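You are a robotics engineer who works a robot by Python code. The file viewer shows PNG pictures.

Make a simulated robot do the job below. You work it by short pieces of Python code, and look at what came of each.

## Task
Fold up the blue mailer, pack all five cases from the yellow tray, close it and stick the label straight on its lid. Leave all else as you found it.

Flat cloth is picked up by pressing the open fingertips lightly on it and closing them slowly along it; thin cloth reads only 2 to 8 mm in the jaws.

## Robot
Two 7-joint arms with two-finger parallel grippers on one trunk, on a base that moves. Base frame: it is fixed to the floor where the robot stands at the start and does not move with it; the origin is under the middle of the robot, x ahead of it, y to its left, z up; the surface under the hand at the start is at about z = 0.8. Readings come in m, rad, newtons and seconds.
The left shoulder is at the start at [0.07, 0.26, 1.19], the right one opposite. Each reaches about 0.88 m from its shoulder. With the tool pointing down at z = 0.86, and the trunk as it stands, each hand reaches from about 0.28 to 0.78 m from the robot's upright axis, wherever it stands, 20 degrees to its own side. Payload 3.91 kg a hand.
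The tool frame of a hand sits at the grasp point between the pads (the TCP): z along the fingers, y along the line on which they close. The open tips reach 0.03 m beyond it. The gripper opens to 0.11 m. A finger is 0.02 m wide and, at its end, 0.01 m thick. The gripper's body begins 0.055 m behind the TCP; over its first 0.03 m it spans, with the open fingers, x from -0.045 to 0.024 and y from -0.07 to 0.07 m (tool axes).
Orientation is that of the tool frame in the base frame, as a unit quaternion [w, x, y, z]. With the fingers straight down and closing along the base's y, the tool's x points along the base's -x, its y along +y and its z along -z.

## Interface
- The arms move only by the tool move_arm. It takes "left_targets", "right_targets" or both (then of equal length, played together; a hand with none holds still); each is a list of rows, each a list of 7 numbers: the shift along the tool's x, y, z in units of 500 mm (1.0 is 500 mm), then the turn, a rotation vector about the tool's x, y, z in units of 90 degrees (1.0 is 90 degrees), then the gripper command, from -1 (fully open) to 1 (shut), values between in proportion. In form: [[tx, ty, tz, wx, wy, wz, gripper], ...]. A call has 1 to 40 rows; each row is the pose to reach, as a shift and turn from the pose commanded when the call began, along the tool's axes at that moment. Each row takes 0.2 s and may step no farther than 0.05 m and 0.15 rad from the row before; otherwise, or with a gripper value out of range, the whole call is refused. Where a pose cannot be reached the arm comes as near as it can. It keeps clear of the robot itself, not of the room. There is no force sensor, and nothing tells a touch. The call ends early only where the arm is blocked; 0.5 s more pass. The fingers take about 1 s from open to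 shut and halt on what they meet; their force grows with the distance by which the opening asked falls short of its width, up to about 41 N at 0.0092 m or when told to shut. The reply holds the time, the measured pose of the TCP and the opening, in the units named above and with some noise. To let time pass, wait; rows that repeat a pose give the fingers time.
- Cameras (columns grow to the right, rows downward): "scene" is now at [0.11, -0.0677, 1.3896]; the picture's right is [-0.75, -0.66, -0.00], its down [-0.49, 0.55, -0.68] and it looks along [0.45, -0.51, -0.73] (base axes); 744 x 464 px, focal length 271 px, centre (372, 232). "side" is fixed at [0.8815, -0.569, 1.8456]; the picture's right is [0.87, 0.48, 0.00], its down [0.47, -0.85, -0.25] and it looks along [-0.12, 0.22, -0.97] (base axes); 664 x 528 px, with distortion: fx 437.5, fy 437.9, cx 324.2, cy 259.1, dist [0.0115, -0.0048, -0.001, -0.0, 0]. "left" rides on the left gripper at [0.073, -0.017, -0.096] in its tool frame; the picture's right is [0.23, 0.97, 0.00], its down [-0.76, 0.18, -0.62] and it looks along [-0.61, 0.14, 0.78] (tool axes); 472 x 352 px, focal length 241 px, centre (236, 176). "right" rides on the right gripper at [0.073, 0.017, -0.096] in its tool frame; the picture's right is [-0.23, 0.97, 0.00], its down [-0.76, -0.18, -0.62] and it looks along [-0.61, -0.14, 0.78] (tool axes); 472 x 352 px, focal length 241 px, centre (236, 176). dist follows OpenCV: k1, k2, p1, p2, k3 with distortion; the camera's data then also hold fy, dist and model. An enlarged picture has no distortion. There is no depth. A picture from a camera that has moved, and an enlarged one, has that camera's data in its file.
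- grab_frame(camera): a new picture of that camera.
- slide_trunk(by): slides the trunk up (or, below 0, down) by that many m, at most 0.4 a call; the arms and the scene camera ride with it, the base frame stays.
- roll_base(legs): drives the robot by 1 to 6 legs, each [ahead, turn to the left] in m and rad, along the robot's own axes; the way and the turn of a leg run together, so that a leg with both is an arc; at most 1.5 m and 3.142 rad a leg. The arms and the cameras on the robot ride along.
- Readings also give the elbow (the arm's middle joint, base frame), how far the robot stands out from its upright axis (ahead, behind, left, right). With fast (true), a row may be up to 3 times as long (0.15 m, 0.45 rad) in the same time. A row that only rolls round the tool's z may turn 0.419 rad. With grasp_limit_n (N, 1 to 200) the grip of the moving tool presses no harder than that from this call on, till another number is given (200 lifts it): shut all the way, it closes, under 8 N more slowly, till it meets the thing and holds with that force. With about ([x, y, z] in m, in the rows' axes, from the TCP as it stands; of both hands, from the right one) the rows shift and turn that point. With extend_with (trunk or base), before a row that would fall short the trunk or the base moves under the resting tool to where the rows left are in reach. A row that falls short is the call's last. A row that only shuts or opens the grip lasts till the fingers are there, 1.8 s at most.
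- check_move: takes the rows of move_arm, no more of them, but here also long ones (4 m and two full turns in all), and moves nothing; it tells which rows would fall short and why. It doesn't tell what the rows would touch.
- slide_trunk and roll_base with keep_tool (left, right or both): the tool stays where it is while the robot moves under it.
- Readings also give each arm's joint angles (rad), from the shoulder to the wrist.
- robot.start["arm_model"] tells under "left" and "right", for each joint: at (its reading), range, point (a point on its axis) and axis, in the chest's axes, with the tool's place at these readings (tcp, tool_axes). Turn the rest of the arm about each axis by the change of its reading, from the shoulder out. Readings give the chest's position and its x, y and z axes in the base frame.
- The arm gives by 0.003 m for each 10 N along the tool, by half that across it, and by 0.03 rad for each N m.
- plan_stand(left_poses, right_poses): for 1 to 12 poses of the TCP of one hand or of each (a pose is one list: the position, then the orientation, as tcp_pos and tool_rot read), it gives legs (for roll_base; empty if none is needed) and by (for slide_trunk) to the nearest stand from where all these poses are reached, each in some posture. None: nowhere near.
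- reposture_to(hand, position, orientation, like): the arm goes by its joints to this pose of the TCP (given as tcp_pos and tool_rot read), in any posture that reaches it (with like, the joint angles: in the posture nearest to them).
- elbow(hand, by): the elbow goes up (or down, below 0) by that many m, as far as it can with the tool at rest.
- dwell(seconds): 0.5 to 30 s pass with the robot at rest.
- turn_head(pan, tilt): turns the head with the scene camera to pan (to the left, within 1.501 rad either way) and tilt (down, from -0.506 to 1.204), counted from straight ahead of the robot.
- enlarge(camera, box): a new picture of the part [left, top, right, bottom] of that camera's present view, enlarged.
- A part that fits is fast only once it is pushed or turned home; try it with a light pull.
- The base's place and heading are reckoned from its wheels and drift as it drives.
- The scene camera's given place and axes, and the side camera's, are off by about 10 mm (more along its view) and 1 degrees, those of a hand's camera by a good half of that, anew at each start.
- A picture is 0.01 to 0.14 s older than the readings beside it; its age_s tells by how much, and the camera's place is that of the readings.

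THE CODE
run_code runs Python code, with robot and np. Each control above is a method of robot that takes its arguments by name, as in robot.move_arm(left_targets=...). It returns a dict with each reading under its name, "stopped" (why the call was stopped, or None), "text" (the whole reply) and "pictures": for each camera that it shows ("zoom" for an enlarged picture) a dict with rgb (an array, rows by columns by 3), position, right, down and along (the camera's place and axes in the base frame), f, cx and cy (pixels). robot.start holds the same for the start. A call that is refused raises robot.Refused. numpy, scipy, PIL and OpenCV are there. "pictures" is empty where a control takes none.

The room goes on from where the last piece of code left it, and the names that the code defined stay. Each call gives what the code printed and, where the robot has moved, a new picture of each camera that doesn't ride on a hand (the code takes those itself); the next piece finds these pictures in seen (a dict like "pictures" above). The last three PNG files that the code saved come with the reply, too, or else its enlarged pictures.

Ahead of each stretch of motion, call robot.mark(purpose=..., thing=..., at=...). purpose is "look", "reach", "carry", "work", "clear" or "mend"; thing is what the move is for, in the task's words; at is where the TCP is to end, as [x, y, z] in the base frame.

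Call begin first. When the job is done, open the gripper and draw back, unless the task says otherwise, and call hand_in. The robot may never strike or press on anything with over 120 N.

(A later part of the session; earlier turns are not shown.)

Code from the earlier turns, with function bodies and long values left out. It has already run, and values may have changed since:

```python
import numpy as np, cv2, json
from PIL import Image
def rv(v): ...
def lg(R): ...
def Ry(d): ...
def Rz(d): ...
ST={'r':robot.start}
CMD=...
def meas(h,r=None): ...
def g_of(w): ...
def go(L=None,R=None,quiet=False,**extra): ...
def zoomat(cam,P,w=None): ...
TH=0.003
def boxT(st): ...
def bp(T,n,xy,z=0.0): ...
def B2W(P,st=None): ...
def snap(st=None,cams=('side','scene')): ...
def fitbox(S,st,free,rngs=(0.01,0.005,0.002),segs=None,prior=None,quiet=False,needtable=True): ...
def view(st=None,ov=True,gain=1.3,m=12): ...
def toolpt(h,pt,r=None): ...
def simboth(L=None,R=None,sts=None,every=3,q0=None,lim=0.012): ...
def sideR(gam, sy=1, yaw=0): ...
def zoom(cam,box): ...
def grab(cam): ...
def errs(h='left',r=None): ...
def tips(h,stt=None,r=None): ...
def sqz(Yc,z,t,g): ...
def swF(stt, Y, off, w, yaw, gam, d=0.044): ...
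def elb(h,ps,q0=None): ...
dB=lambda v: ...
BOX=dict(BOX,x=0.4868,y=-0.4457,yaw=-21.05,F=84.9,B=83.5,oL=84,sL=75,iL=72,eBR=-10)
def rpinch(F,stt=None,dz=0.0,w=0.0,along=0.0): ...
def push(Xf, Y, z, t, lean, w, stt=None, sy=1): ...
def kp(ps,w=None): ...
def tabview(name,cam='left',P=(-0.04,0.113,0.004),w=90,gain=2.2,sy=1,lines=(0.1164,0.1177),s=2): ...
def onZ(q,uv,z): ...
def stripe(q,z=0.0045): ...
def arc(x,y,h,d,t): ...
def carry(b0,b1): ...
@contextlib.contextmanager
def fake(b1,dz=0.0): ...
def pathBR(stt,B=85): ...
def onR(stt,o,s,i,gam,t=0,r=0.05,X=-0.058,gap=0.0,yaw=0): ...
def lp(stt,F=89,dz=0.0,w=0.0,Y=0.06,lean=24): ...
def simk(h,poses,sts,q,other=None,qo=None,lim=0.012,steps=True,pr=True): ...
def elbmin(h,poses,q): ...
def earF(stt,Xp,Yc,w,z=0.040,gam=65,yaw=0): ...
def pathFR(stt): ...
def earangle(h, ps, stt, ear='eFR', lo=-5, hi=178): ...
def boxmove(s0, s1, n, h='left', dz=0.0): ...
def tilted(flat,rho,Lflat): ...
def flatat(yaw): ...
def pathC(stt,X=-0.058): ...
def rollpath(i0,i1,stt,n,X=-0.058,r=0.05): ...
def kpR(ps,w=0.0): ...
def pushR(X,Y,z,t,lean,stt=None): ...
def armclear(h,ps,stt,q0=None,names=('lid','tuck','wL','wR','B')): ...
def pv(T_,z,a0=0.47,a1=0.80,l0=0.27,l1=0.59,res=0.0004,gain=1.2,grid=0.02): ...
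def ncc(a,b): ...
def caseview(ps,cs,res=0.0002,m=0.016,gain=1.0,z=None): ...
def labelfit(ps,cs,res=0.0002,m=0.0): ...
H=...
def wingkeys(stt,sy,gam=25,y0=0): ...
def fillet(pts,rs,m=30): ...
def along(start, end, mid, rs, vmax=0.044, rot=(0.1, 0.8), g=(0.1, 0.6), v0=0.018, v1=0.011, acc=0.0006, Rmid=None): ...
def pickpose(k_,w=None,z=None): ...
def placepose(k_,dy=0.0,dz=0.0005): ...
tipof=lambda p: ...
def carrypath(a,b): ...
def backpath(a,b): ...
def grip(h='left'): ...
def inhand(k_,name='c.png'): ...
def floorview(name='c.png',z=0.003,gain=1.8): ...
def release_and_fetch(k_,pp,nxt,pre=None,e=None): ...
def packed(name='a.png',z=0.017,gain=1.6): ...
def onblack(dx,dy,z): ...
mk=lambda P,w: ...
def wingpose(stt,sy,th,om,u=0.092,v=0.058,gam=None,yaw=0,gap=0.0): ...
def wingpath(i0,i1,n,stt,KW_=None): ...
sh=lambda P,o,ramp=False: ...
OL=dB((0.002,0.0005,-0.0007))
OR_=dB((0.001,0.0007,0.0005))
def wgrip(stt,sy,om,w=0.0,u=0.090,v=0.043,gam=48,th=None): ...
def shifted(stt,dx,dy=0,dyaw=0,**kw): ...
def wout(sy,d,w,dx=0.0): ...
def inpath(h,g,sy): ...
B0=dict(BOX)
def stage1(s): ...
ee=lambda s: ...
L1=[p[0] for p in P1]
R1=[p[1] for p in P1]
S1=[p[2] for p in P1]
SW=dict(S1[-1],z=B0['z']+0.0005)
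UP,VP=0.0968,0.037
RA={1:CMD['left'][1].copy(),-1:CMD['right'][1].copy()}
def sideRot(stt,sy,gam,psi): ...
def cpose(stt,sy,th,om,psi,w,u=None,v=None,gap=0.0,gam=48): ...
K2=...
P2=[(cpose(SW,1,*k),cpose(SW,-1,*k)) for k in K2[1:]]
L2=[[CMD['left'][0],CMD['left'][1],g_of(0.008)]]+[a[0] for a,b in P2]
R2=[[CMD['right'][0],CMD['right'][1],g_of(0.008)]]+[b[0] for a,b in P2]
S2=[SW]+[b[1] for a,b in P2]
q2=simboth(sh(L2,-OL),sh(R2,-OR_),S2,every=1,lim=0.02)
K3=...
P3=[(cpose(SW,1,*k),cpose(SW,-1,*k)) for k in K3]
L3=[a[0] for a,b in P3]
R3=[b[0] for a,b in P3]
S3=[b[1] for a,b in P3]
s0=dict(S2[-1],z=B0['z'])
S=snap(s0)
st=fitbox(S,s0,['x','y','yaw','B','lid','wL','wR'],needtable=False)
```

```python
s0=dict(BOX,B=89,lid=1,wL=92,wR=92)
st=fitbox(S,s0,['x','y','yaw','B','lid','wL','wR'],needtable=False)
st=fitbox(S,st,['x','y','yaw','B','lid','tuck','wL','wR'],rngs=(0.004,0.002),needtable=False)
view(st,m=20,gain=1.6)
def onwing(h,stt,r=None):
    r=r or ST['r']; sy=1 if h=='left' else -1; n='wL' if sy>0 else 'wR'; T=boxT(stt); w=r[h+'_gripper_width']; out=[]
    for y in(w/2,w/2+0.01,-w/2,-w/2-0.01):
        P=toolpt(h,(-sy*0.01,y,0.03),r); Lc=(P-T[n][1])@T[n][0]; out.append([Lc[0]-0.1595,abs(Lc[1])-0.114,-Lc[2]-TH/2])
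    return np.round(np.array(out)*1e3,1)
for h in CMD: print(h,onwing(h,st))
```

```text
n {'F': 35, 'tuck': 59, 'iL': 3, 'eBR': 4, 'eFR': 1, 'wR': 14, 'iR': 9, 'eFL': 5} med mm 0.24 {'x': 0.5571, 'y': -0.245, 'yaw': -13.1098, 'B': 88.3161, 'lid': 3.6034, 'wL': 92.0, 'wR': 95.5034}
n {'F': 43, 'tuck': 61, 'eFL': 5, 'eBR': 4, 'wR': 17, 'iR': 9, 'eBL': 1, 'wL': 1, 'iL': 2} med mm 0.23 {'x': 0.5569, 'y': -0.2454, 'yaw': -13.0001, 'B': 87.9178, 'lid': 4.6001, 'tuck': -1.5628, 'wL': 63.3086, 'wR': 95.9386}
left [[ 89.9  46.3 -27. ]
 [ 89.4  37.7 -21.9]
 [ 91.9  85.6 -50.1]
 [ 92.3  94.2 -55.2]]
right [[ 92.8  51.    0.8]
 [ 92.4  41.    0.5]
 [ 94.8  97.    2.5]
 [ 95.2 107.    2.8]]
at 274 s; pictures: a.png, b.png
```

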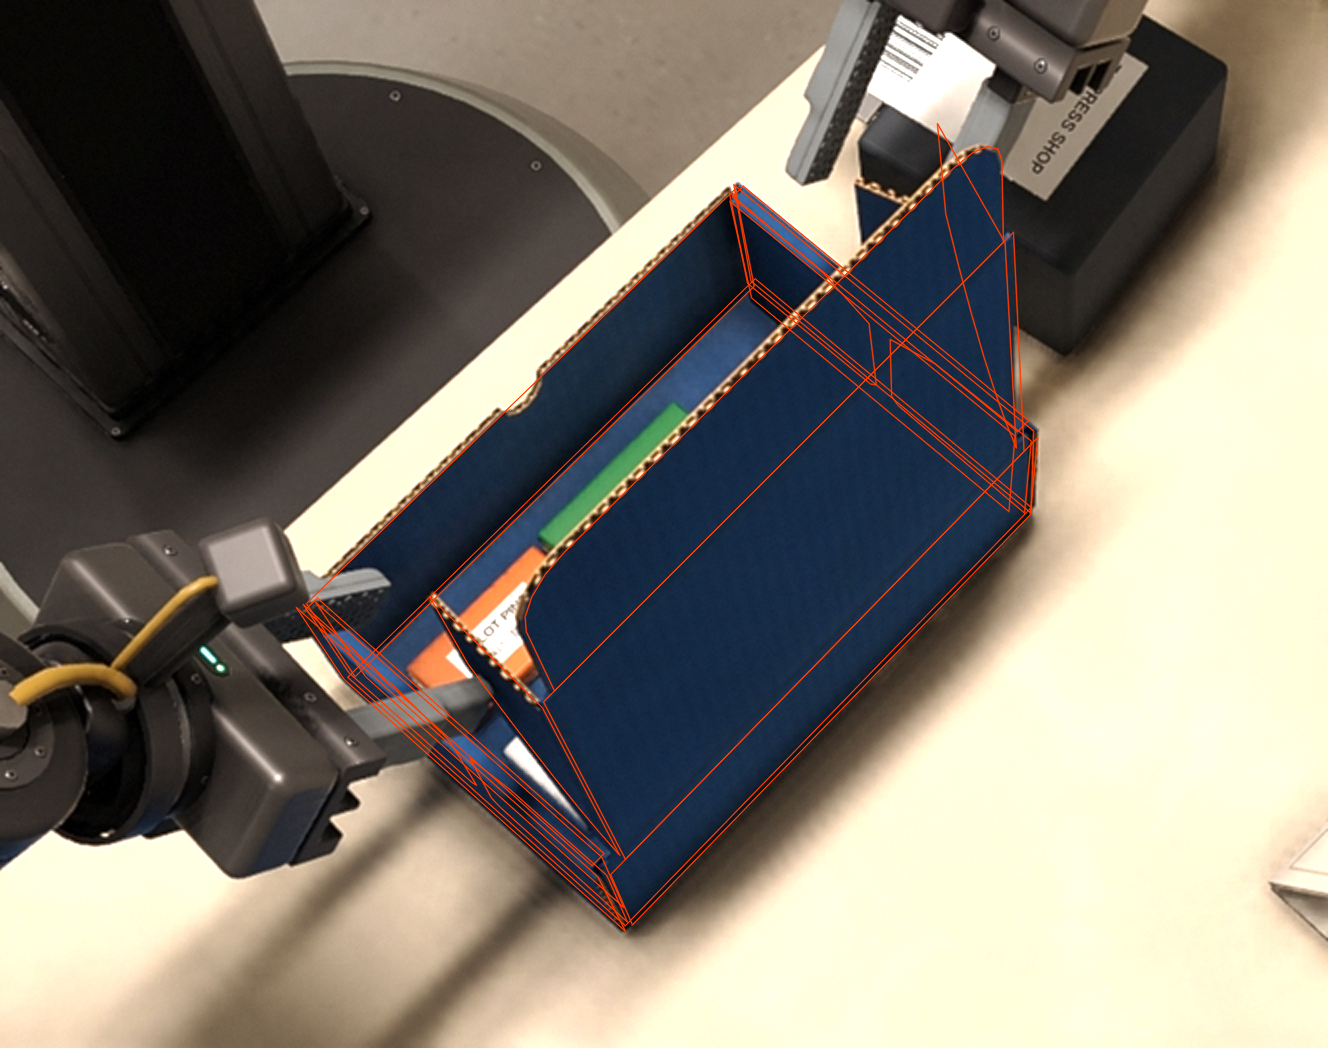

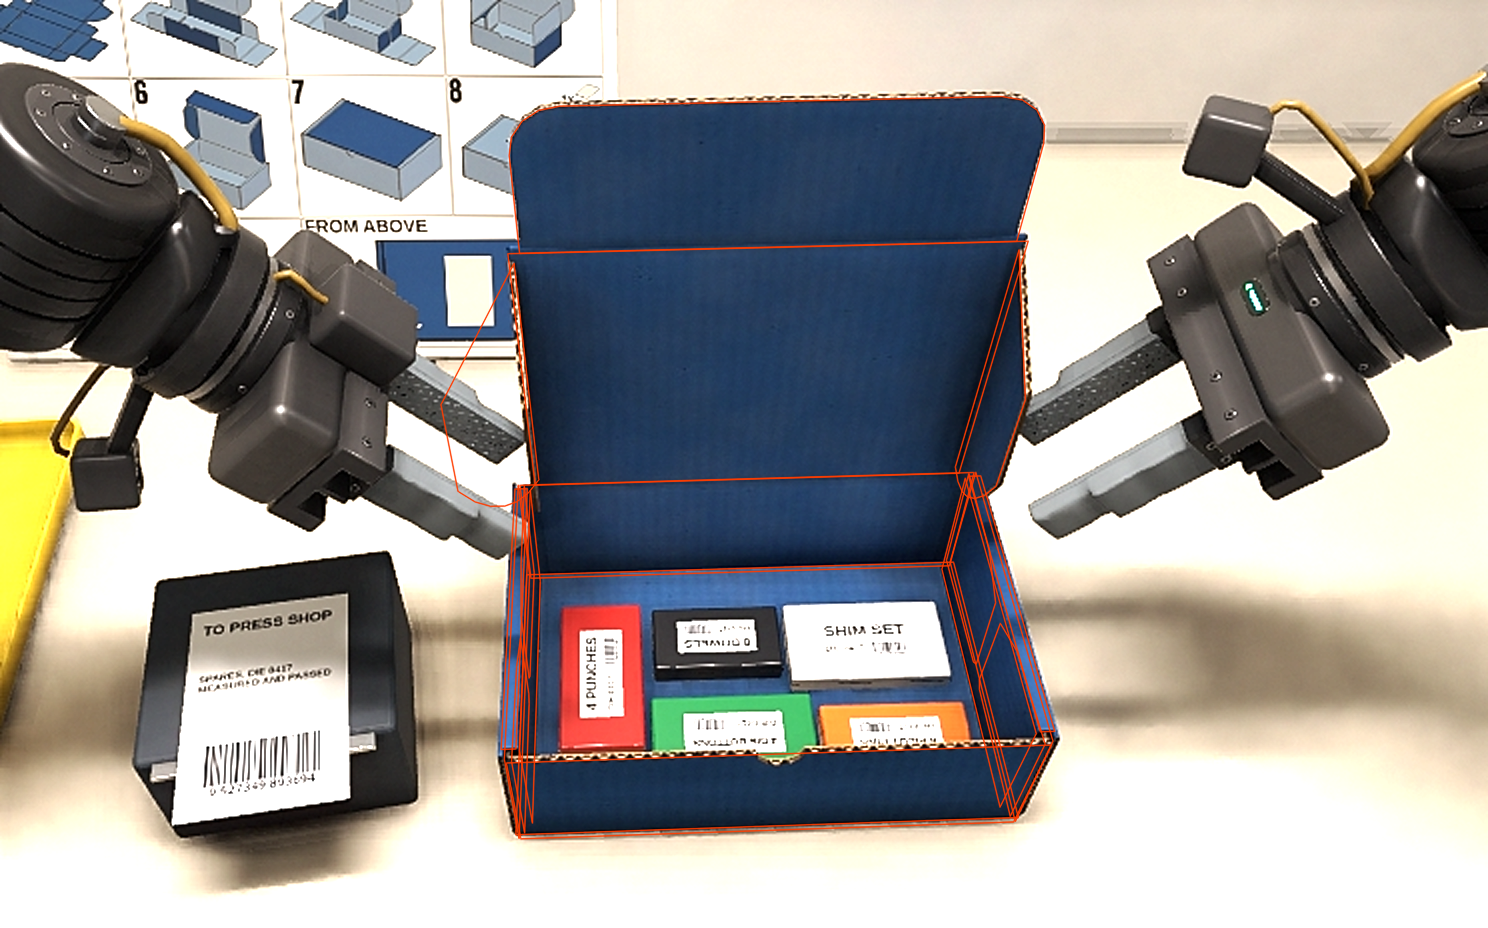

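```python
st['wL']=93.5; BOX.update(st)
for h in CMD: print(h,onwing(h,st))
def raw(cam,P,w,gain=2.0,s=1):
    z=zoomat(cam,P,w); a=np.clip((z['rgb']/255.0)**0.75*255*gain*0.7,0,255).astype(np.uint8); return a,z
ims=[]
for cam,P,w in(('side',B2W((0.065,-0.115,0.09)),0.10),('scene',B2W((0.065,-0.115,0.09)),0.12),('scene',B2W((0.065,0.115,0.09)),0.12)):
    a,z=raw(cam,P,w); ims.append(a); print(a.shape)
H=max(a.shape[0] for a in ims)
Image.fromarray(np.hstack([np.pad(a,((0,H-a.shape[0]),(0,0),(0,0))) for a in ims])).save('a.png')
for h,nm in(('left','b.png'),('right','c.png')):
    z=grab(h); a=np.clip((z['rgb']/255.0)**0.7*255*1.2,0,255).astype(np.uint8); Image.fromarray(a).resize((1416,1056),Image.BICUBIC).save(nm)
```

```text
left [[ 89.9  52.9  -0.2]
 [ 89.4  42.9  -0.2]
 [ 91.9  98.4  -0.5]
 [ 92.3 108.4  -0.5]]
right [[ 92.8  51.    0.8]
 [ 92.4  41.    0.5]
 [ 94.8  97.    2.5]
 [ 95.2 107.    2.8]]
Traceback (most recent call last):
  File "code187", line 7, in <module>
    a,z=raw(cam,P,w); ims.append(a); print(a.shape)
        ~~~^^^^^^^^^
  File "code187", line 4, in raw
    z=zoomat(cam,P,w); a=np.clip((z['rgb']/255.0)**0.75*255*gain*0.7,0,255).astype(np.uint8); return a,z
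  File "code15", line 8, in zoomat
    return zoom(cam,[u-w/2,v-hh/2,u+w/2,v+hh/2])
  File "code49", line 13, in zoom
    p=dict(robot.enlarge(camera=cam,box=[int(round(b)) for b in box])['pictures']['zoom'])
           ~~~~~~~~~~~~~^^^^^^^^^^^^^^^^^^^^^^^^^^^^^^^^^^^^^^^^^^^^^
Refused: the box must be [left, top, right, bottom]
at 274 s; pictures: none, as the robot has not moved
```

```python
ims=[]
for cam,P,w in(('side',B2W((0.065,-0.115,0.09)),60),('scene',B2W((0.065,-0.115,0.09)),60),('scene',B2W((0.065,0.115,0.09)),60)):
    a,z=raw(cam,P,w); ims.append(a); print(a.shape)
H=max(a.shape[0] for a in ims)
Image.fromarray(np.hstack([np.pad(a,((0,H-a.shape[0]),(0,0),(0,0))) for a in ims])).save('a.png')
for h,nm in(('left','b.png'),('right','c.png')):
    z=grab(h); a=np.clip((z['rgb']/255.0)**0.7*255*1.2,0,255).astype(np.uint8); Image.fromarray(a).resize((1416,1056),Image.BICUBIC).save(nm)
```

```text
(524, 664, 3)
(464, 744, 3)
(464, 744, 3)
at 274 s; pictures: b.png, c.png
```

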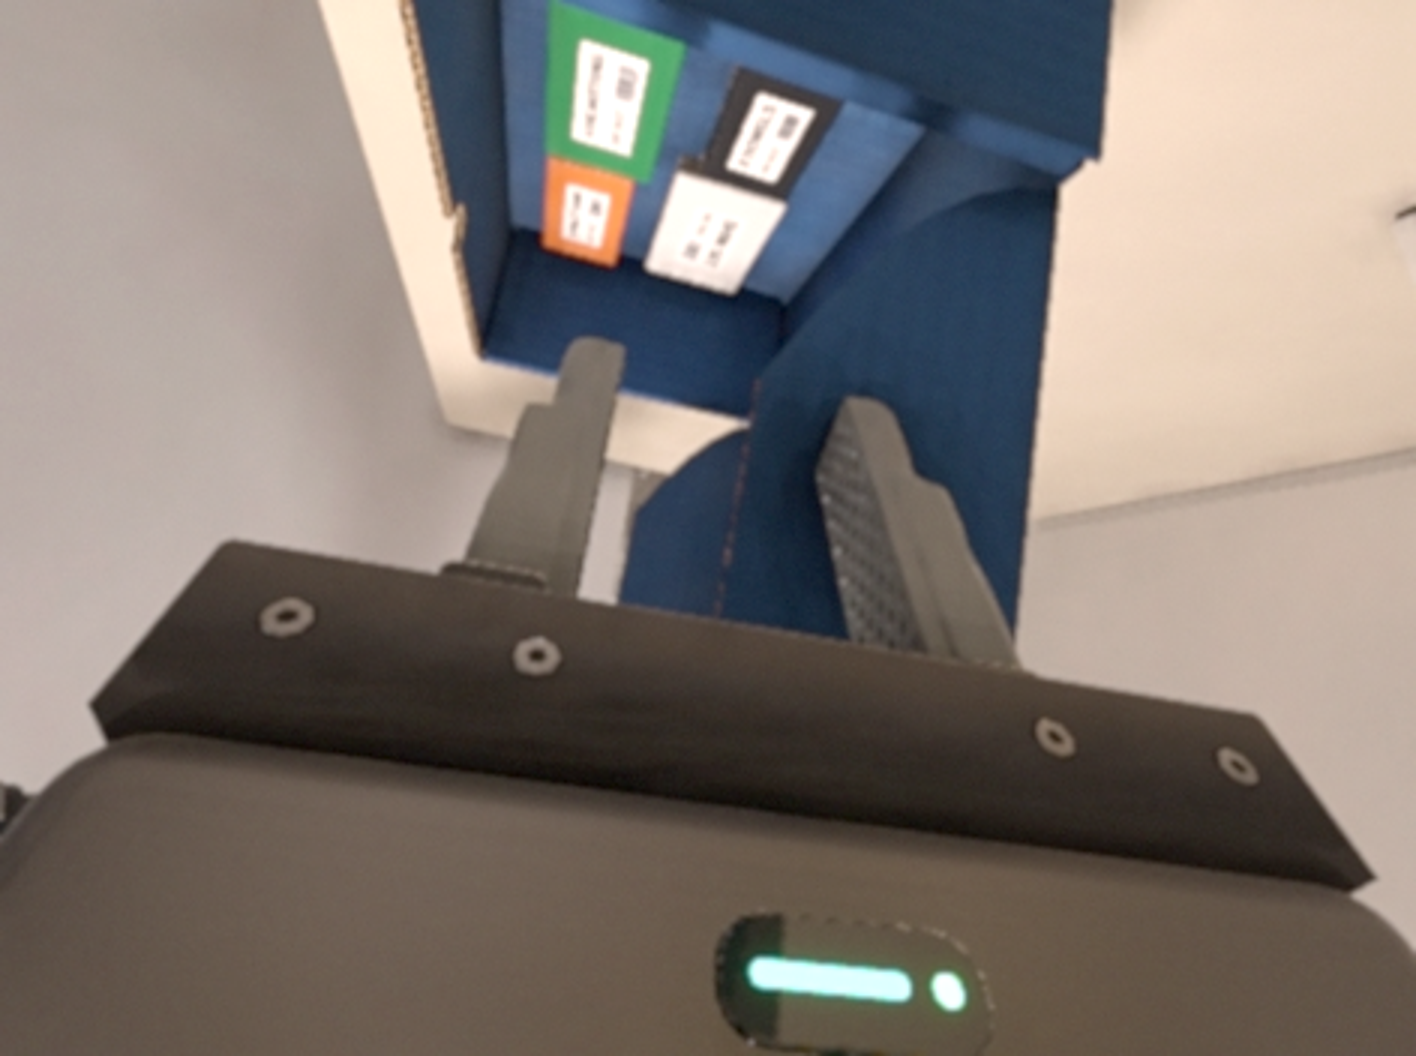

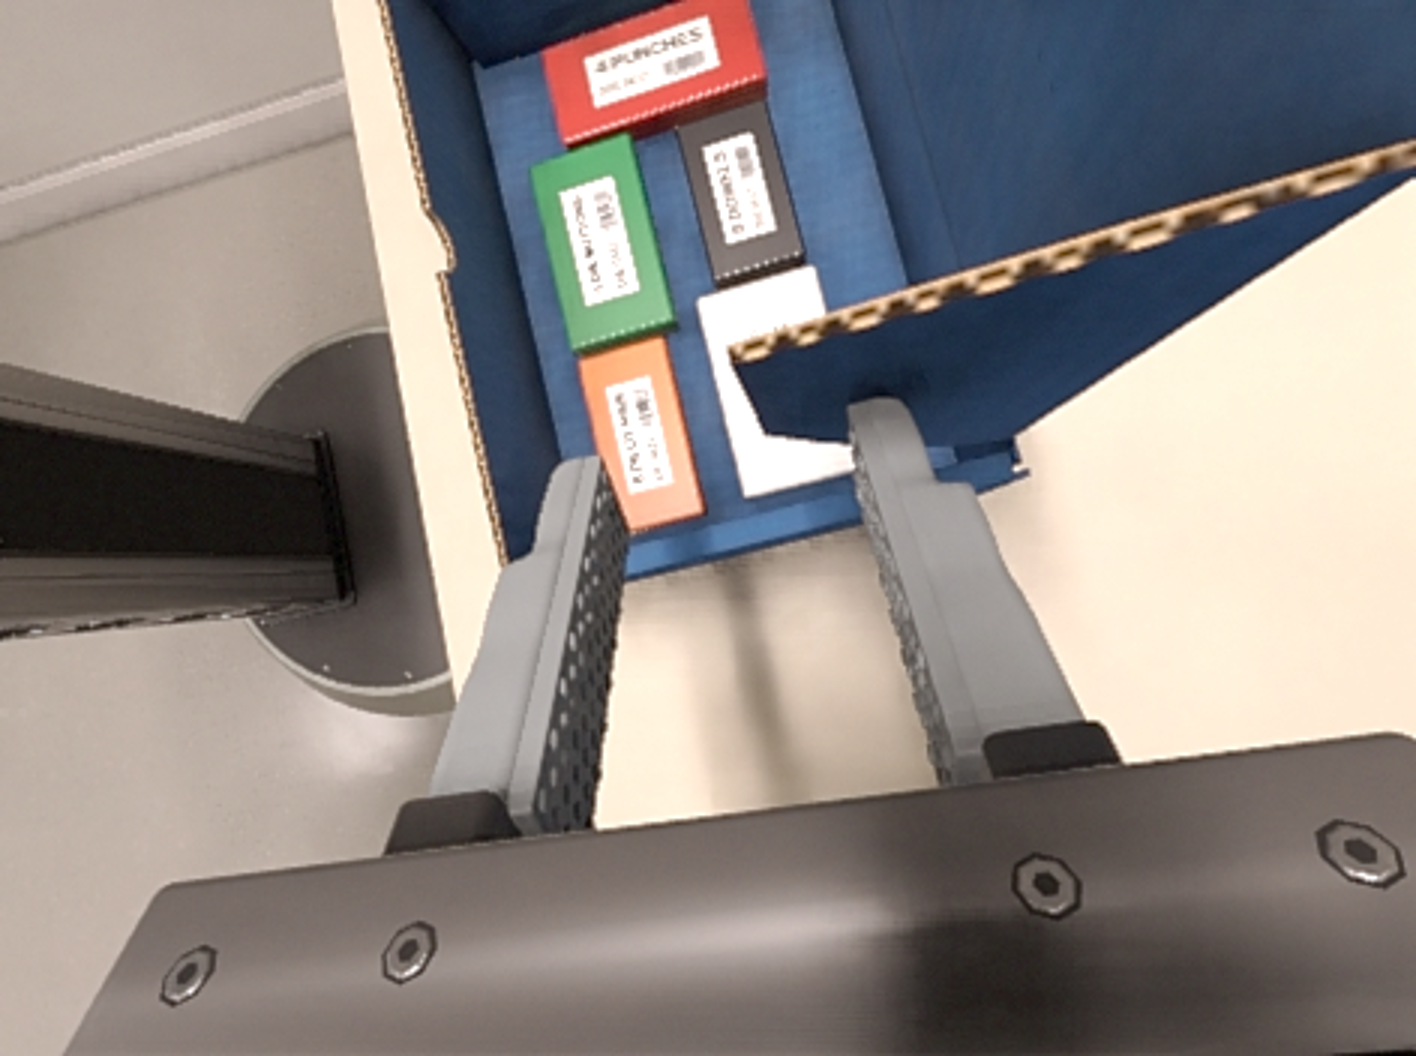

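```python
def sv(cam,box,nm,g=0.7,k=1.2,s=2):
    z=zoom(cam,box); a=np.clip((z['rgb']/255.0)**g*255*k,0,255).astype(np.uint8); Image.fromarray(a).resize((a.shape[1]*s,a.shape[0]*s),Image.BICUBIC).save(nm); return z
sv('left',[280,10,400,100],'a.png',0.6,1.4); sv('right',[270,110,370,185],'b.png',0.6,1.3)
Image.fromarray(np.vstack([ims[1],ims[2]])).save('c.png')
```

```text
at 274 s; pictures: a.png, b.png, c.png
```

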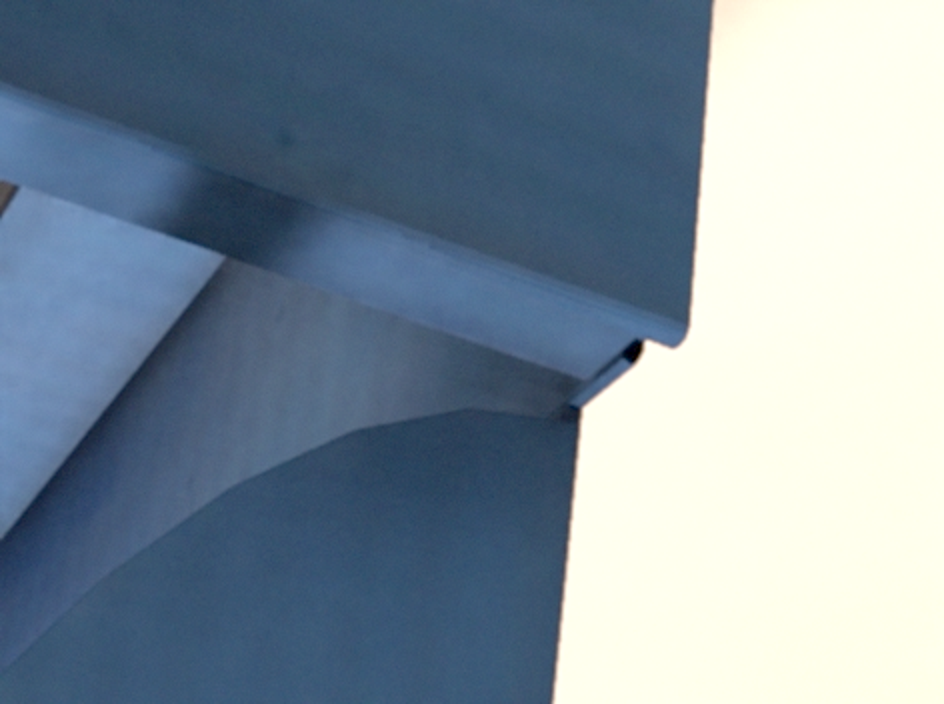

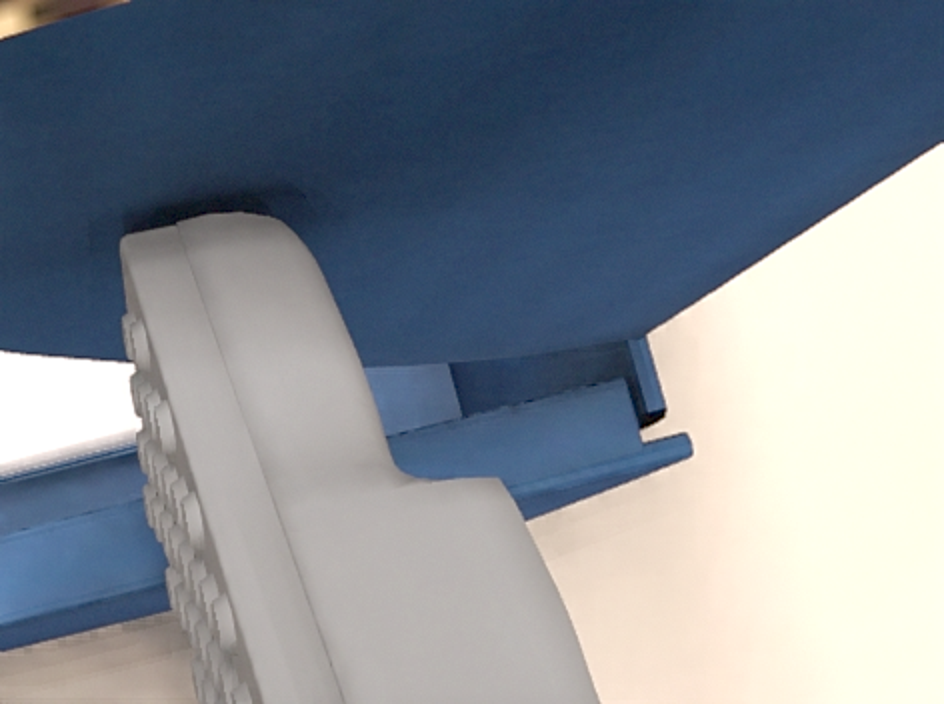

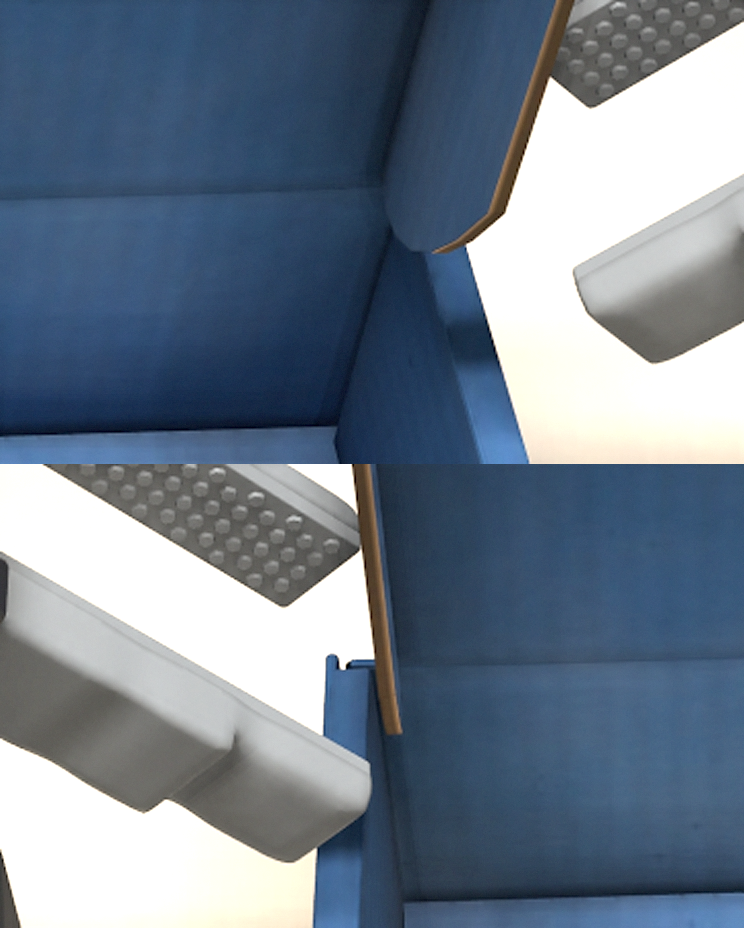

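```python
import sys
def lidhinge(stt):
    T=boxT(stt); return bp(T,'lid',(0.1595,0))[0],Rz(stt['yaw'])@np.array([0,1.0,0])
def arcmove(h,stt,dth,dy=0.0,base=None,piv=None):
    base=base or CMD[h]; sy=1 if h=='left' else -1; w=(1-base[2])*0.055
    P=base[0]+base[1]@np.array([-sy*0.01,w/2+0.003,0.03]); H,ax=lidhinge(stt)
    Q=H+rv(-ax*np.radians(dth))@(P-H)
    return [base[0]+(Q-P)+dB((0,-sy*dy,0)),base[1],base[2]]
La=[arcmove('left',BOX,d,y) for d,y in((1.5,0.0015),(4.5,0.003),(7,0.003))]; Ra=[arcmove('right',BOX,d,y) for d,y in((1.5,0.001),(4.5,0.0015),(7,0.0015))]
print(Rz(BOX['yaw']).T@(La[-1][0]-CMD['left'][0]))
robot.mark(purpose='work',thing='lower the mailer lid with its wings inside',at=list(map(float,Ra[-1][0])))
go(La,Ra)
s0=dict(BOX,lid=BOX['lid']+3.5,wL=96,wR=97)
S=snap(s0); st=fitbox(S,s0,['x','y','yaw','lid'],rngs=(0.02,0.01,0.004),needtable=False); st=fitbox(S,st,['x','y','yaw','B','lid','wR'],rngs=(0.004,0.002),needtable=False)
for h in CMD: print(h,onwing(h,st).tolist())
view(st,m=20,gain=1.5)
```

```text
[-0.0103 -0.003  -0.0068]
t 274.7 stopped None chest [0.081, -0.0706, 1.1893] out [0.556, 0.284, 0.547, 0.612]
left p [ 0.5802 -0.1125  0.9779] err mm [-2.2  2.4  1.6] rot [-0.2  0.1 -0.1] w 0.0456 q [ 1.62  0.69 -1.71  2.01 -0.72  0.1   1.44] elbow(a,l,z) [0.473 0.428] 1.201
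right p [ 0.5215 -0.3756  0.9769] err mm [-0.1 -0.9 -0.5] rot [ 0.3 -0.1 -0. ] w 0.0461 q [ 1.72  0.9  -1.85  1.96 -0.69  0.33 -1.92] elbow(a,l,z) [ 0.427 -0.587] 1.2179
n {'F': 39, 'tuck': 60, 'eFL': 10, 'wL': 7, 'iL': 3, 'eBR': 1, 'eFR': 4, 'wR': 16, 'iR': 7, 'eBL': 1} med mm 0.39 {'x': 0.5568, 'y': -0.2454, 'yaw': -13.2654, 'lid': 4.5108}
n {'F': 39, 'tuck': 58, 'eFL': 4, 'wL': 5, 'iL': 2, 'eBR': 2, 'wR': 15, 'iR': 8, 'eBL': 1} med mm 0.23 {'x': 0.5569, 'y': -0.2458, 'yaw': -13.0557, 'B': 87.8587, 'lid': 4.5847, 'wR': 96.4229}
left [[85.5, 63.6, 0.3], [85.1, 53.7, -0.0], [87.4, 109.2, 1.9], [87.9, 119.2, 2.2]]
right [[84.5, 61.3, -0.2], [84.1, 51.3, -0.7], [86.4, 107.3, 1.8], [86.8, 117.3, 2.2]]
at 275 s; pictures: scene, side, a.png, b.png
```

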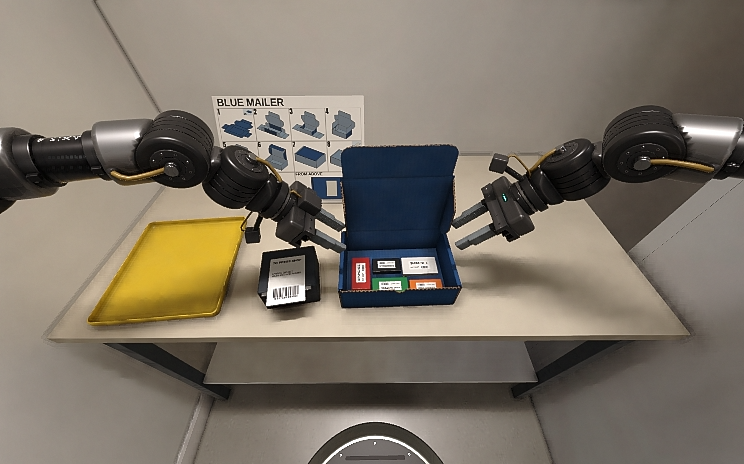

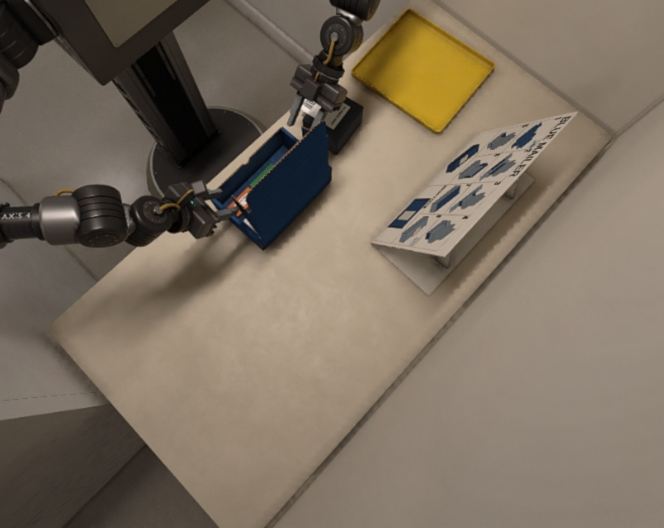

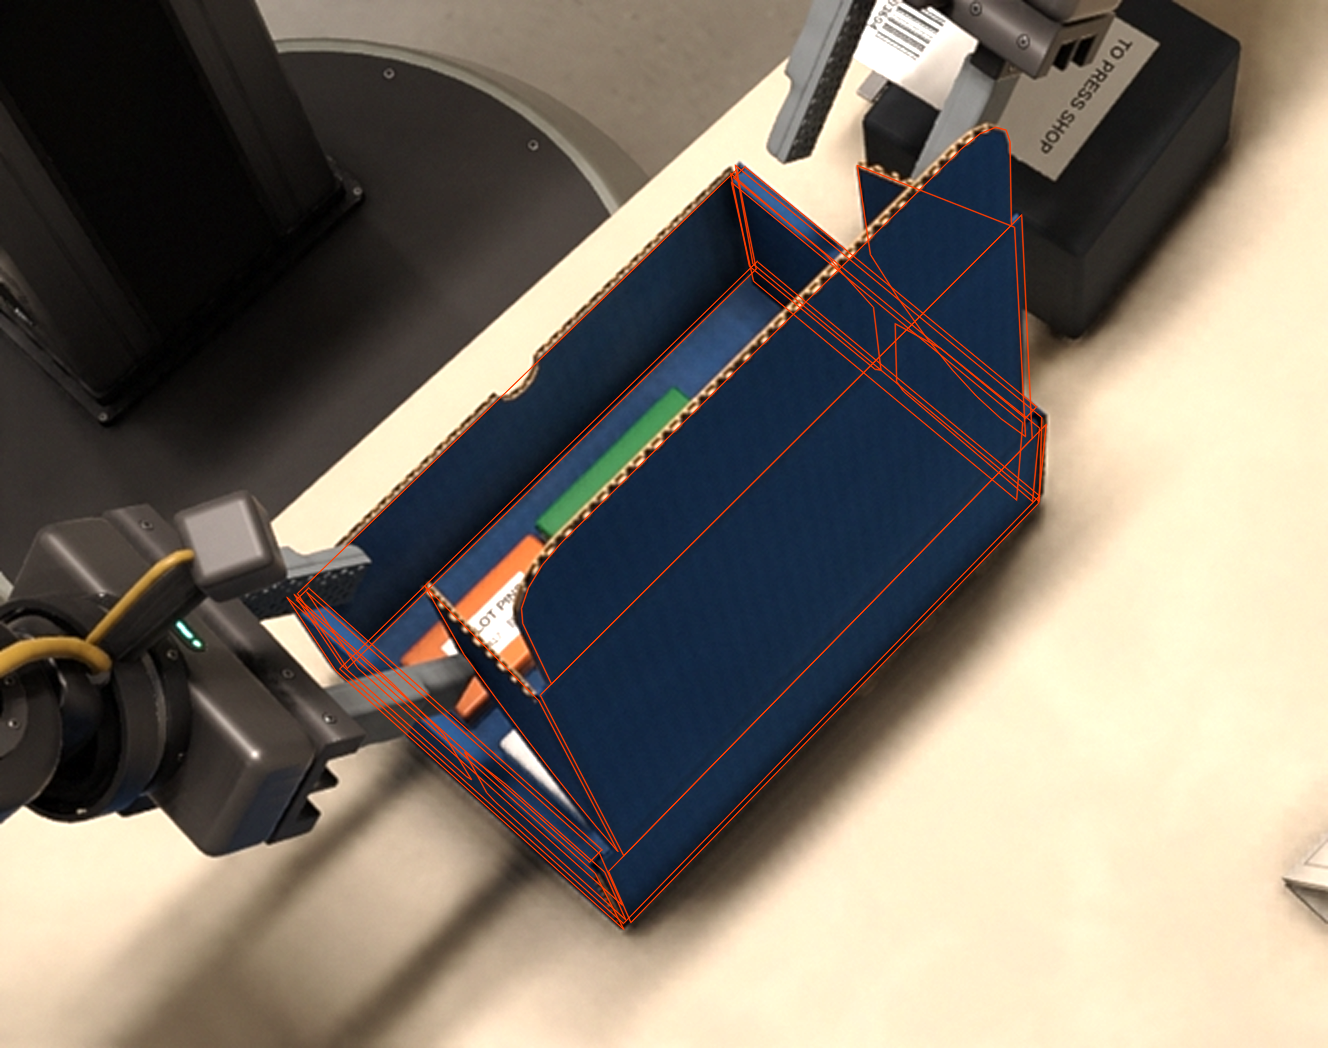

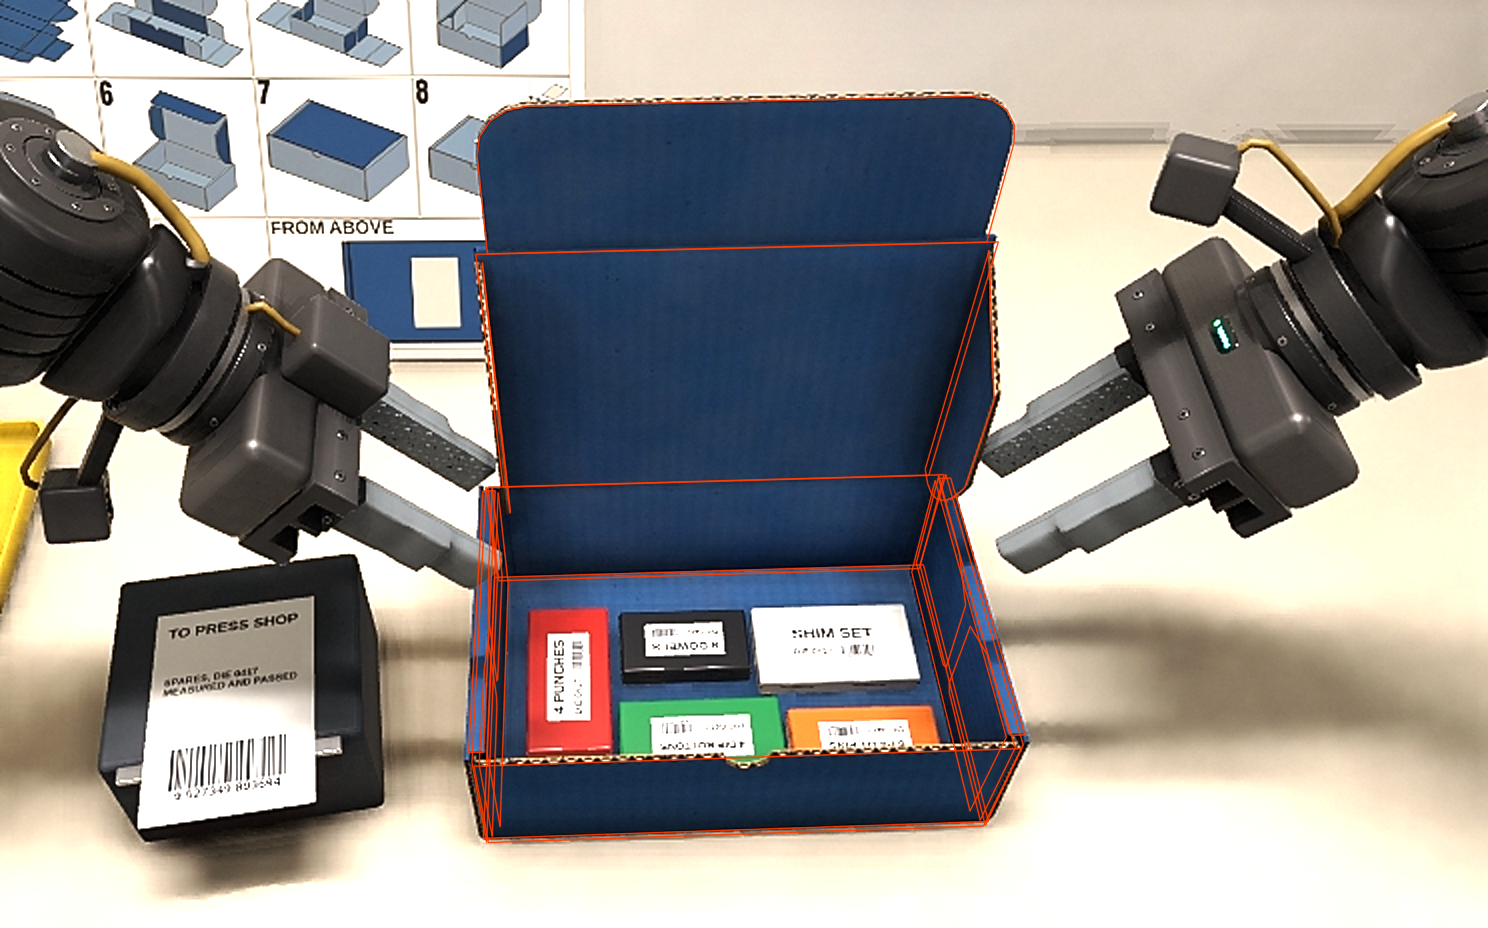

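```python
BOX.update(st)
r=ST['r']; print(r['pictures'].keys(),{k:v.get('age_s') for k,v in r['pictures'].items()})
ims=[]
for cam in('side','right'):
    if cam not in r['pictures']: continue
    A=r['pictures'][cam]['rgb']; g=robot.grab_frame(camera=cam); Bm=g['pictures'][cam]['rgb']; print(g.get('t'),r['t'])
    if cam=='side': A=A[100:270,180:360]; Bm=Bm[100:270,180:360]
    d=np.clip(128+3*(A.astype(int)-Bm.astype(int)),0,255).astype(np.uint8)
    im=Image.fromarray(np.hstack([A,Bm,d])); s=3 if cam=='side' else 1; im.resize((im.width*s,im.height*s),Image.BICUBIC).save('a.png' if cam=='side' else 'b.png')
sv('right',[230,95,330,170],'c.png',0.6,1.3);
```

```text
dict_keys([]) {}
at 275 s; pictures: c.png
```

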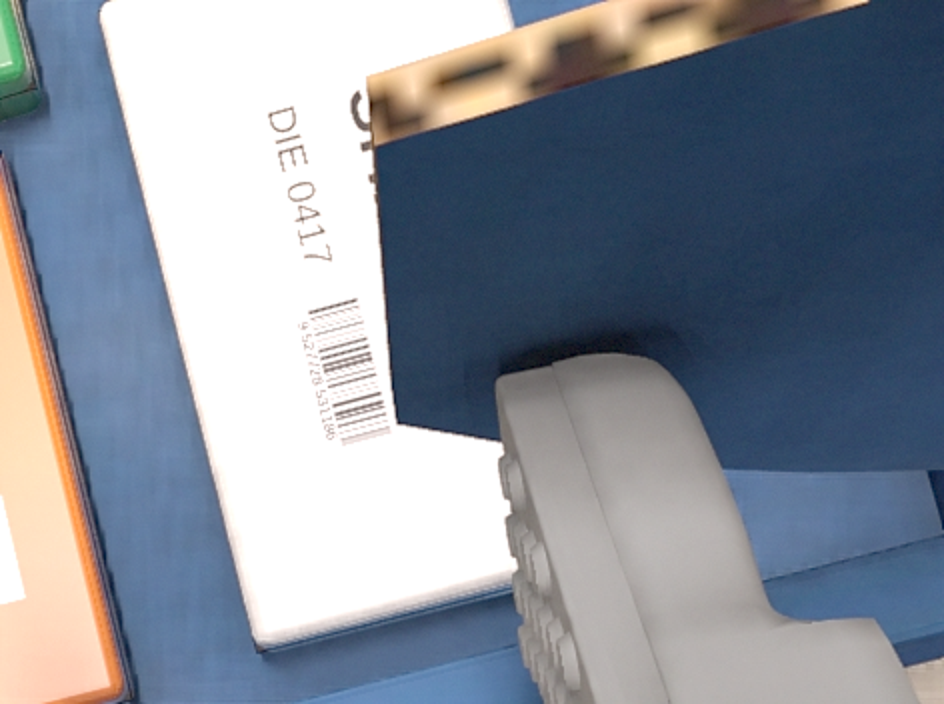

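```python
BOX['wL']=95.5
OL=dB((0.002,-0.002,-0.0003)); OR_=dB((0.0005,0.001,0.0))
def lidframe(stt):
    T=boxT(stt); R=T['lid'][0]; H=bp(T,'lid',(0.1595,0))[0]
    return H,R[:,0],R[:,1],R[:,2]     # hinge, u, Y, v(inside)
def handR(stt,sy,psi,roll,gam=48):
    Rb=sideR(gam,sy,-sy*psi)
    if sy>0: Rb=Rb@Rz(180)
    return Rz(stt['yaw'])@Ry(-roll)@Rb
def keypose(stt,sy,v,w,Y,u,psi,roll=0):
    H,eu,ey,ev=lidframe(stt); R=handR(stt,sy,psi,roll)
    P=H+eu*u+ey*sy*Y+ev*v
    return [P-R@np.array([-sy*0.01,w/2,0.03]),R,g_of(w)]
def inlid(h,stt,pose=None,r=None):
    sy=1 if h=='left' else -1; H,eu,ey,ev=lidframe(stt); r=r or ST['r']
    if pose is None: p,R=meas(h,r); w=r[h+'_gripper_width']
    else: p,R=pose[:2]; w=(1-pose[2])*0.055
    return [np.round(np.array([eu,sy*ey,ev])@(p+R@np.array([-sy*0.01,y,0.03])-H)*1e3,1).tolist() for y in(w/2,-w/2)]
for h in CMD: print(h,inlid(h,BOX),inlid(h,BOX,CMD[h]))
K4=np.array([[0.054,0.032,0.1102,0.089,2],[0.044,0.020,0.1110,0.094,-1],[0.035,0.020,0.1125,0.099,-3],[0.023,0.030,0.1175,0.103,-3],[0.008,0.043,0.1200,0.105,-1],[-0.007,0.054,0.1200,0.105,0]])
L4=[keypose(BOX,1,*k) for k in K4]; R4=[keypose(BOX,-1,*k) for k in K4]
S4=[dict(BOX,wL=o,wR=o) for o in(96,96,95.5,86,84.5,84.5)]
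q4=simboth(L4,R4,S4,every=1,lim=0.02)
for p in R4: print(inlid('right',BOX,p))
```

```text
left [[85.2, 109.2, 63.5], [87.1, 106.0, 108.9]] [[83.4, 107.5, 60.5], [85.2, 104.2, 106.4]]
right [[84.2, 108.4, 61.0], [86.1, 105.3, 107.0]] [[84.5, 107.6, 61.2], [86.4, 104.5, 107.1]]
0  hh 0.220  l q[ 1.6  0.7 -1.7  1.9 -0.7  0.3  1.3] {'f+:wL': -1.0, 'f-:wL': 17.4} r q[ 1.7  0.8 -1.9  1.8 -0.7  0.5 -2. ] {'f+:wR': -1.0, 'f-:wR': 17.4}
1  hh 0.221  l q[ 1.7  0.6 -1.7  1.9 -0.8  0.2  1.3] {'f+:wL': -0.8, 'f-:wL': 1.8} r q[ 1.7  0.8 -1.9  1.8 -0.7  0.5 -2. ] {'f+:wR': -0.8, 'f-:wR': 1.8}
2  hh 0.222  l q[ 1.7  0.6 -1.7  1.8 -0.8  0.2  1.4] {'f+:wL': -0.1, 'f-:wL': 1.2} r q[ 1.8  0.8 -1.9  1.8 -0.7  0.5 -2. ] {'f+:wR': -0.1, 'f-:wR': 1.2}
3  hh 0.231  l q[ 1.7  0.6 -1.7  1.8 -0.8  0.3  1.4] {'f+:lid': 12.0, 'f+:wL': 0.4, 'f-:wL': -1.4} r q[ 1.8  0.8 -1.9  1.8 -0.7  0.5 -2. ] {'f+:lid': 12.0, 'f+:wR': 0.4, 'f-:wR': -1.4}
4  hh 0.238  l q[ 1.7  0.6 -1.7  1.8 -0.8  0.3  1.3] {'f+:lid': 5.3, 'f+:wL': 3.7, 'f-:wL': -1.5} r q[ 1.8  0.8 -1.9  1.7 -0.8  0.5 -2. ] {'f+:lid': 5.3, 'f+:wR': 3.7, 'f-:wR': -1.5}
5  hh 0.240  l q[ 1.7  0.6 -1.7  1.7 -0.8  0.4  1.3] {'f+:lid': 7.6, 'f+:wL': 8.2, 'f-:wL': -1.0} r q[ 1.8  0.8 -1.9  1.6 -0.8  0.6 -2.1] {'f+:lid': 7.6, 'f+:wR': 8.2, 'f-:wR': -1.0}
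[[89.0, 110.2, 54.0], [90.4, 111.3, 86.0]]
[[94.0, 111.0, 44.0], [94.9, 110.7, 64.0]]
[[99.0, 112.5, 35.0], [99.9, 111.5, 55.0]]
[[103.0, 117.5, 23.0], [104.3, 115.9, 52.9]]
[[105.0, 120.0, 8.0], [106.8, 119.2, 51.0]]
[[105.0, 120.0, -7.0], [107.3, 120.0, 47.0]]
at 275 s; pictures: none, as the robot has not moved
```

```python
def handR(stt,sy,psi,roll,gam=48):
    Rb=sideR(gam,sy,sy*psi)
    if sy>0: Rb=Rb@Rz(180)
    return Rz(stt['yaw'])@Ry(-roll)@Rb
for h,sy in(('left',1),('right',-1)): print(np.degrees(lg(handR(BOX,sy,4,0).T@CMD[h][1])))
K4=np.array([[0.054,0.032,0.1098,0.089,1],[0.044,0.020,0.1108,0.094,-3],[0.035,0.020,0.1120,0.099,-5],[0.023,0.030,0.1165,0.103,-5],[0.008,0.043,0.1200,0.105,-3],[-0.007,0.054,0.1200,0.105,-3]])
L4=[keypose(BOX,1,*k) for k in K4]; R4=[keypose(BOX,-1,*k) for k in K4]
S4=[dict(BOX,wL=o,wR=o) for o in(96,96,95.5,86,82,81.5)]
q4=simboth(L4,R4,S4,every=1,lim=0.02)
for p in R4: print(inlid('right',BOX,p))
print(Ry(-20)@np.array([0,0,1]))
```

```text
[-0.1719 -0.2206 -0.0001]
[-0.0144  0.2209 -0.1742]
0  hh 0.218  l q[ 1.6  0.7 -1.7  1.9 -0.7  0.2  1.4] {'f+:wL': -0.9, 'f-:wL': 17.2} r q[ 1.7  0.9 -1.9  1.9 -0.7  0.4 -2. ] WALL -0.654 {'f+:wR': -0.9, 'f-:wR': 17.2}
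1  hh 0.221  l q[ 1.7  0.6 -1.7  1.8 -0.8  0.3  1.3] {'f+:wL': -1.3, 'f-:wL': 3.0} r q[ 1.8  0.8 -1.9  1.8 -0.7  0.5 -2.1] {'f+:wR': -1.3, 'f-:wR': 3.0}
2  hh 0.222  l q[ 1.7  0.6 -1.7  1.7 -0.8  0.4  1.2] {'f+:wL': -1.5, 'f-:wL': 3.5} r q[ 1.8  0.8 -1.9  1.7 -0.8  0.6 -2.1] {'f+:wR': -1.5, 'f-:wR': 3.5}
3  hh 0.231  l q[ 1.7  0.6 -1.7  1.7 -0.8  0.4  1.2] {'f+:lid': 11.6, 'f+:wL': -0.8, 'f-:wL': -0.1} r q[ 1.8  0.8 -1.9  1.7 -0.8  0.6 -2.1] {'f+:lid': 11.6, 'f+:wR': -0.8, 'f-:wR': -0.1}
4  hh 0.239  l q[ 1.7  0.6 -1.7  1.7 -0.8  0.4  1.2] {'f+:lid': 4.7, 'f+:wL': 3.3, 'f-:wL': -1.3} r q[ 1.8  0.8 -1.9  1.6 -0.8  0.6 -2.1] {'f+:lid': 4.7, 'f+:wR': 3.3, 'f-:wR': -1.3}
5  hh 0.239  l q[ 1.7  0.6 -1.7  1.7 -0.8  0.4  1.2] {'f+:lid': 7.6, 'f+:wL': 8.1, 'f-:wL': -0.7} r q[ 1.8  0.8 -1.9  1.6 -0.8  0.6 -2.1] {'f+:lid': 7.6, 'f+:wR': 8.1, 'f-:wR': -0.7}
[[89.0, 109.8, 54.0], [90.4, 109.2, 86.0]]
[[94.0, 110.8, 44.0], [94.9, 111.8, 64.0]]
[[99.0, 112.0, 35.0], [99.8, 113.7, 54.9]]
[[103.0, 116.5, 23.0], [104.3, 119.1, 52.9]]
[[105.0, 120.0, 8.0], [106.8, 122.3, 50.9]]
[[105.0, 120.0, -7.0], [107.3, 122.8, 46.9]]
[-0.342   0.      0.9397]
at 275 s; pictures: none, as the robot has not moved
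```

```python
robot.mark(purpose='mend',thing='hook a finger behind the mailer lid while the other holds its wing',at=list(map(float,R4[-1][0])))
go(sh(L4,OL),sh(R4,OR_))
s0=dict(BOX,wL=86,wR=86)
S=snap(s0); st=fitbox(S,s0,['x','y','yaw','lid','wR'],rngs=(0.015,0.008,0.004),needtable=False); st=fitbox(S,st,['x','y','yaw','B','lid','wR'],rngs=(0.004,0.002),needtable=False)
for h in CMD: print(h,inlid(h,st),onwing(h,st).tolist())
view(st,m=20,gain=1.5)
z=grab('right'); a=np.clip((z['rgb']/255.0)**0.7*255*1.2,0,255).astype(np.uint8); z=grab('left'); b=np.clip((z['rgb']/255.0)**0.7*255*1.2,0,255).astype(np.uint8)
Image.fromarray(np.hstack([b,a])).resize((1888,704),Image.BICUBIC).save('c.png')
```

```text
t 276.4 stopped None chest [0.0802, -0.0723, 1.1863] out [0.632, 0.284, 0.525, 0.577]
left p [ 0.65   -0.1148  1.0023] err mm [-1.7  2.2  1.7] rot [-0.3  0.2 -0.2] w 0.0543 q [ 1.71  0.61 -1.75  1.68 -0.77  0.43  1.22] elbow(a,l,z) [0.487 0.404] 1.2277
right p [ 0.582  -0.4049  1.0009] err mm [-1.7 -1.1  0. ] rot [ 0.1  0.1 -0.2] w 0.0546 q [ 1.8   0.75 -1.92  1.6  -0.76  0.64 -2.12] elbow(a,l,z) [ 0.459 -0.547] 1.2431
n {'F': 30, 'tuck': 48, 'eBL': 7, 'eFL': 18, 'wL': 12, 'iL': 8, 'eFR': 4, 'wR': 9, 'iR': 5} med mm 0.45 {'x': 0.5607, 'y': -0.2402, 'yaw': -13.7673, 'lid': -1.7999, 'wR': 65.292}
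n {'F': 29, 'tuck': 38, 'eBL': 9, 'eFL': 18, 'wL': 11, 'iL': 8, 'eFR': 3, 'iR': 8, 'eBR': 1, 'wR': 10} med mm 0.30 {'x': 0.5607, 'y': -0.2395, 'yaw': -13.6066, 'B': 85.7684, 'lid': 0.9121, 'wR': 60.4783}
left [[106.5, 113.4, 10.1], [103.4, 115.9, 64.3]] [[106.8, 10.1, -2.8], [107.3, 0.1, -2.6], [103.7, 64.3, -4.1], [103.1, 74.3, -4.3]]
right [[105.1, 126.6, 8.1], [102.0, 129.9, 62.5]] [[105.4, 13.3, 5.5], [106.0, 4.3, 9.9], [102.3, 62.2, -18.5], [101.8, 71.2, -22.9]]
at 276 s; pictures: scene, side, a.png, b.png, c.png
```

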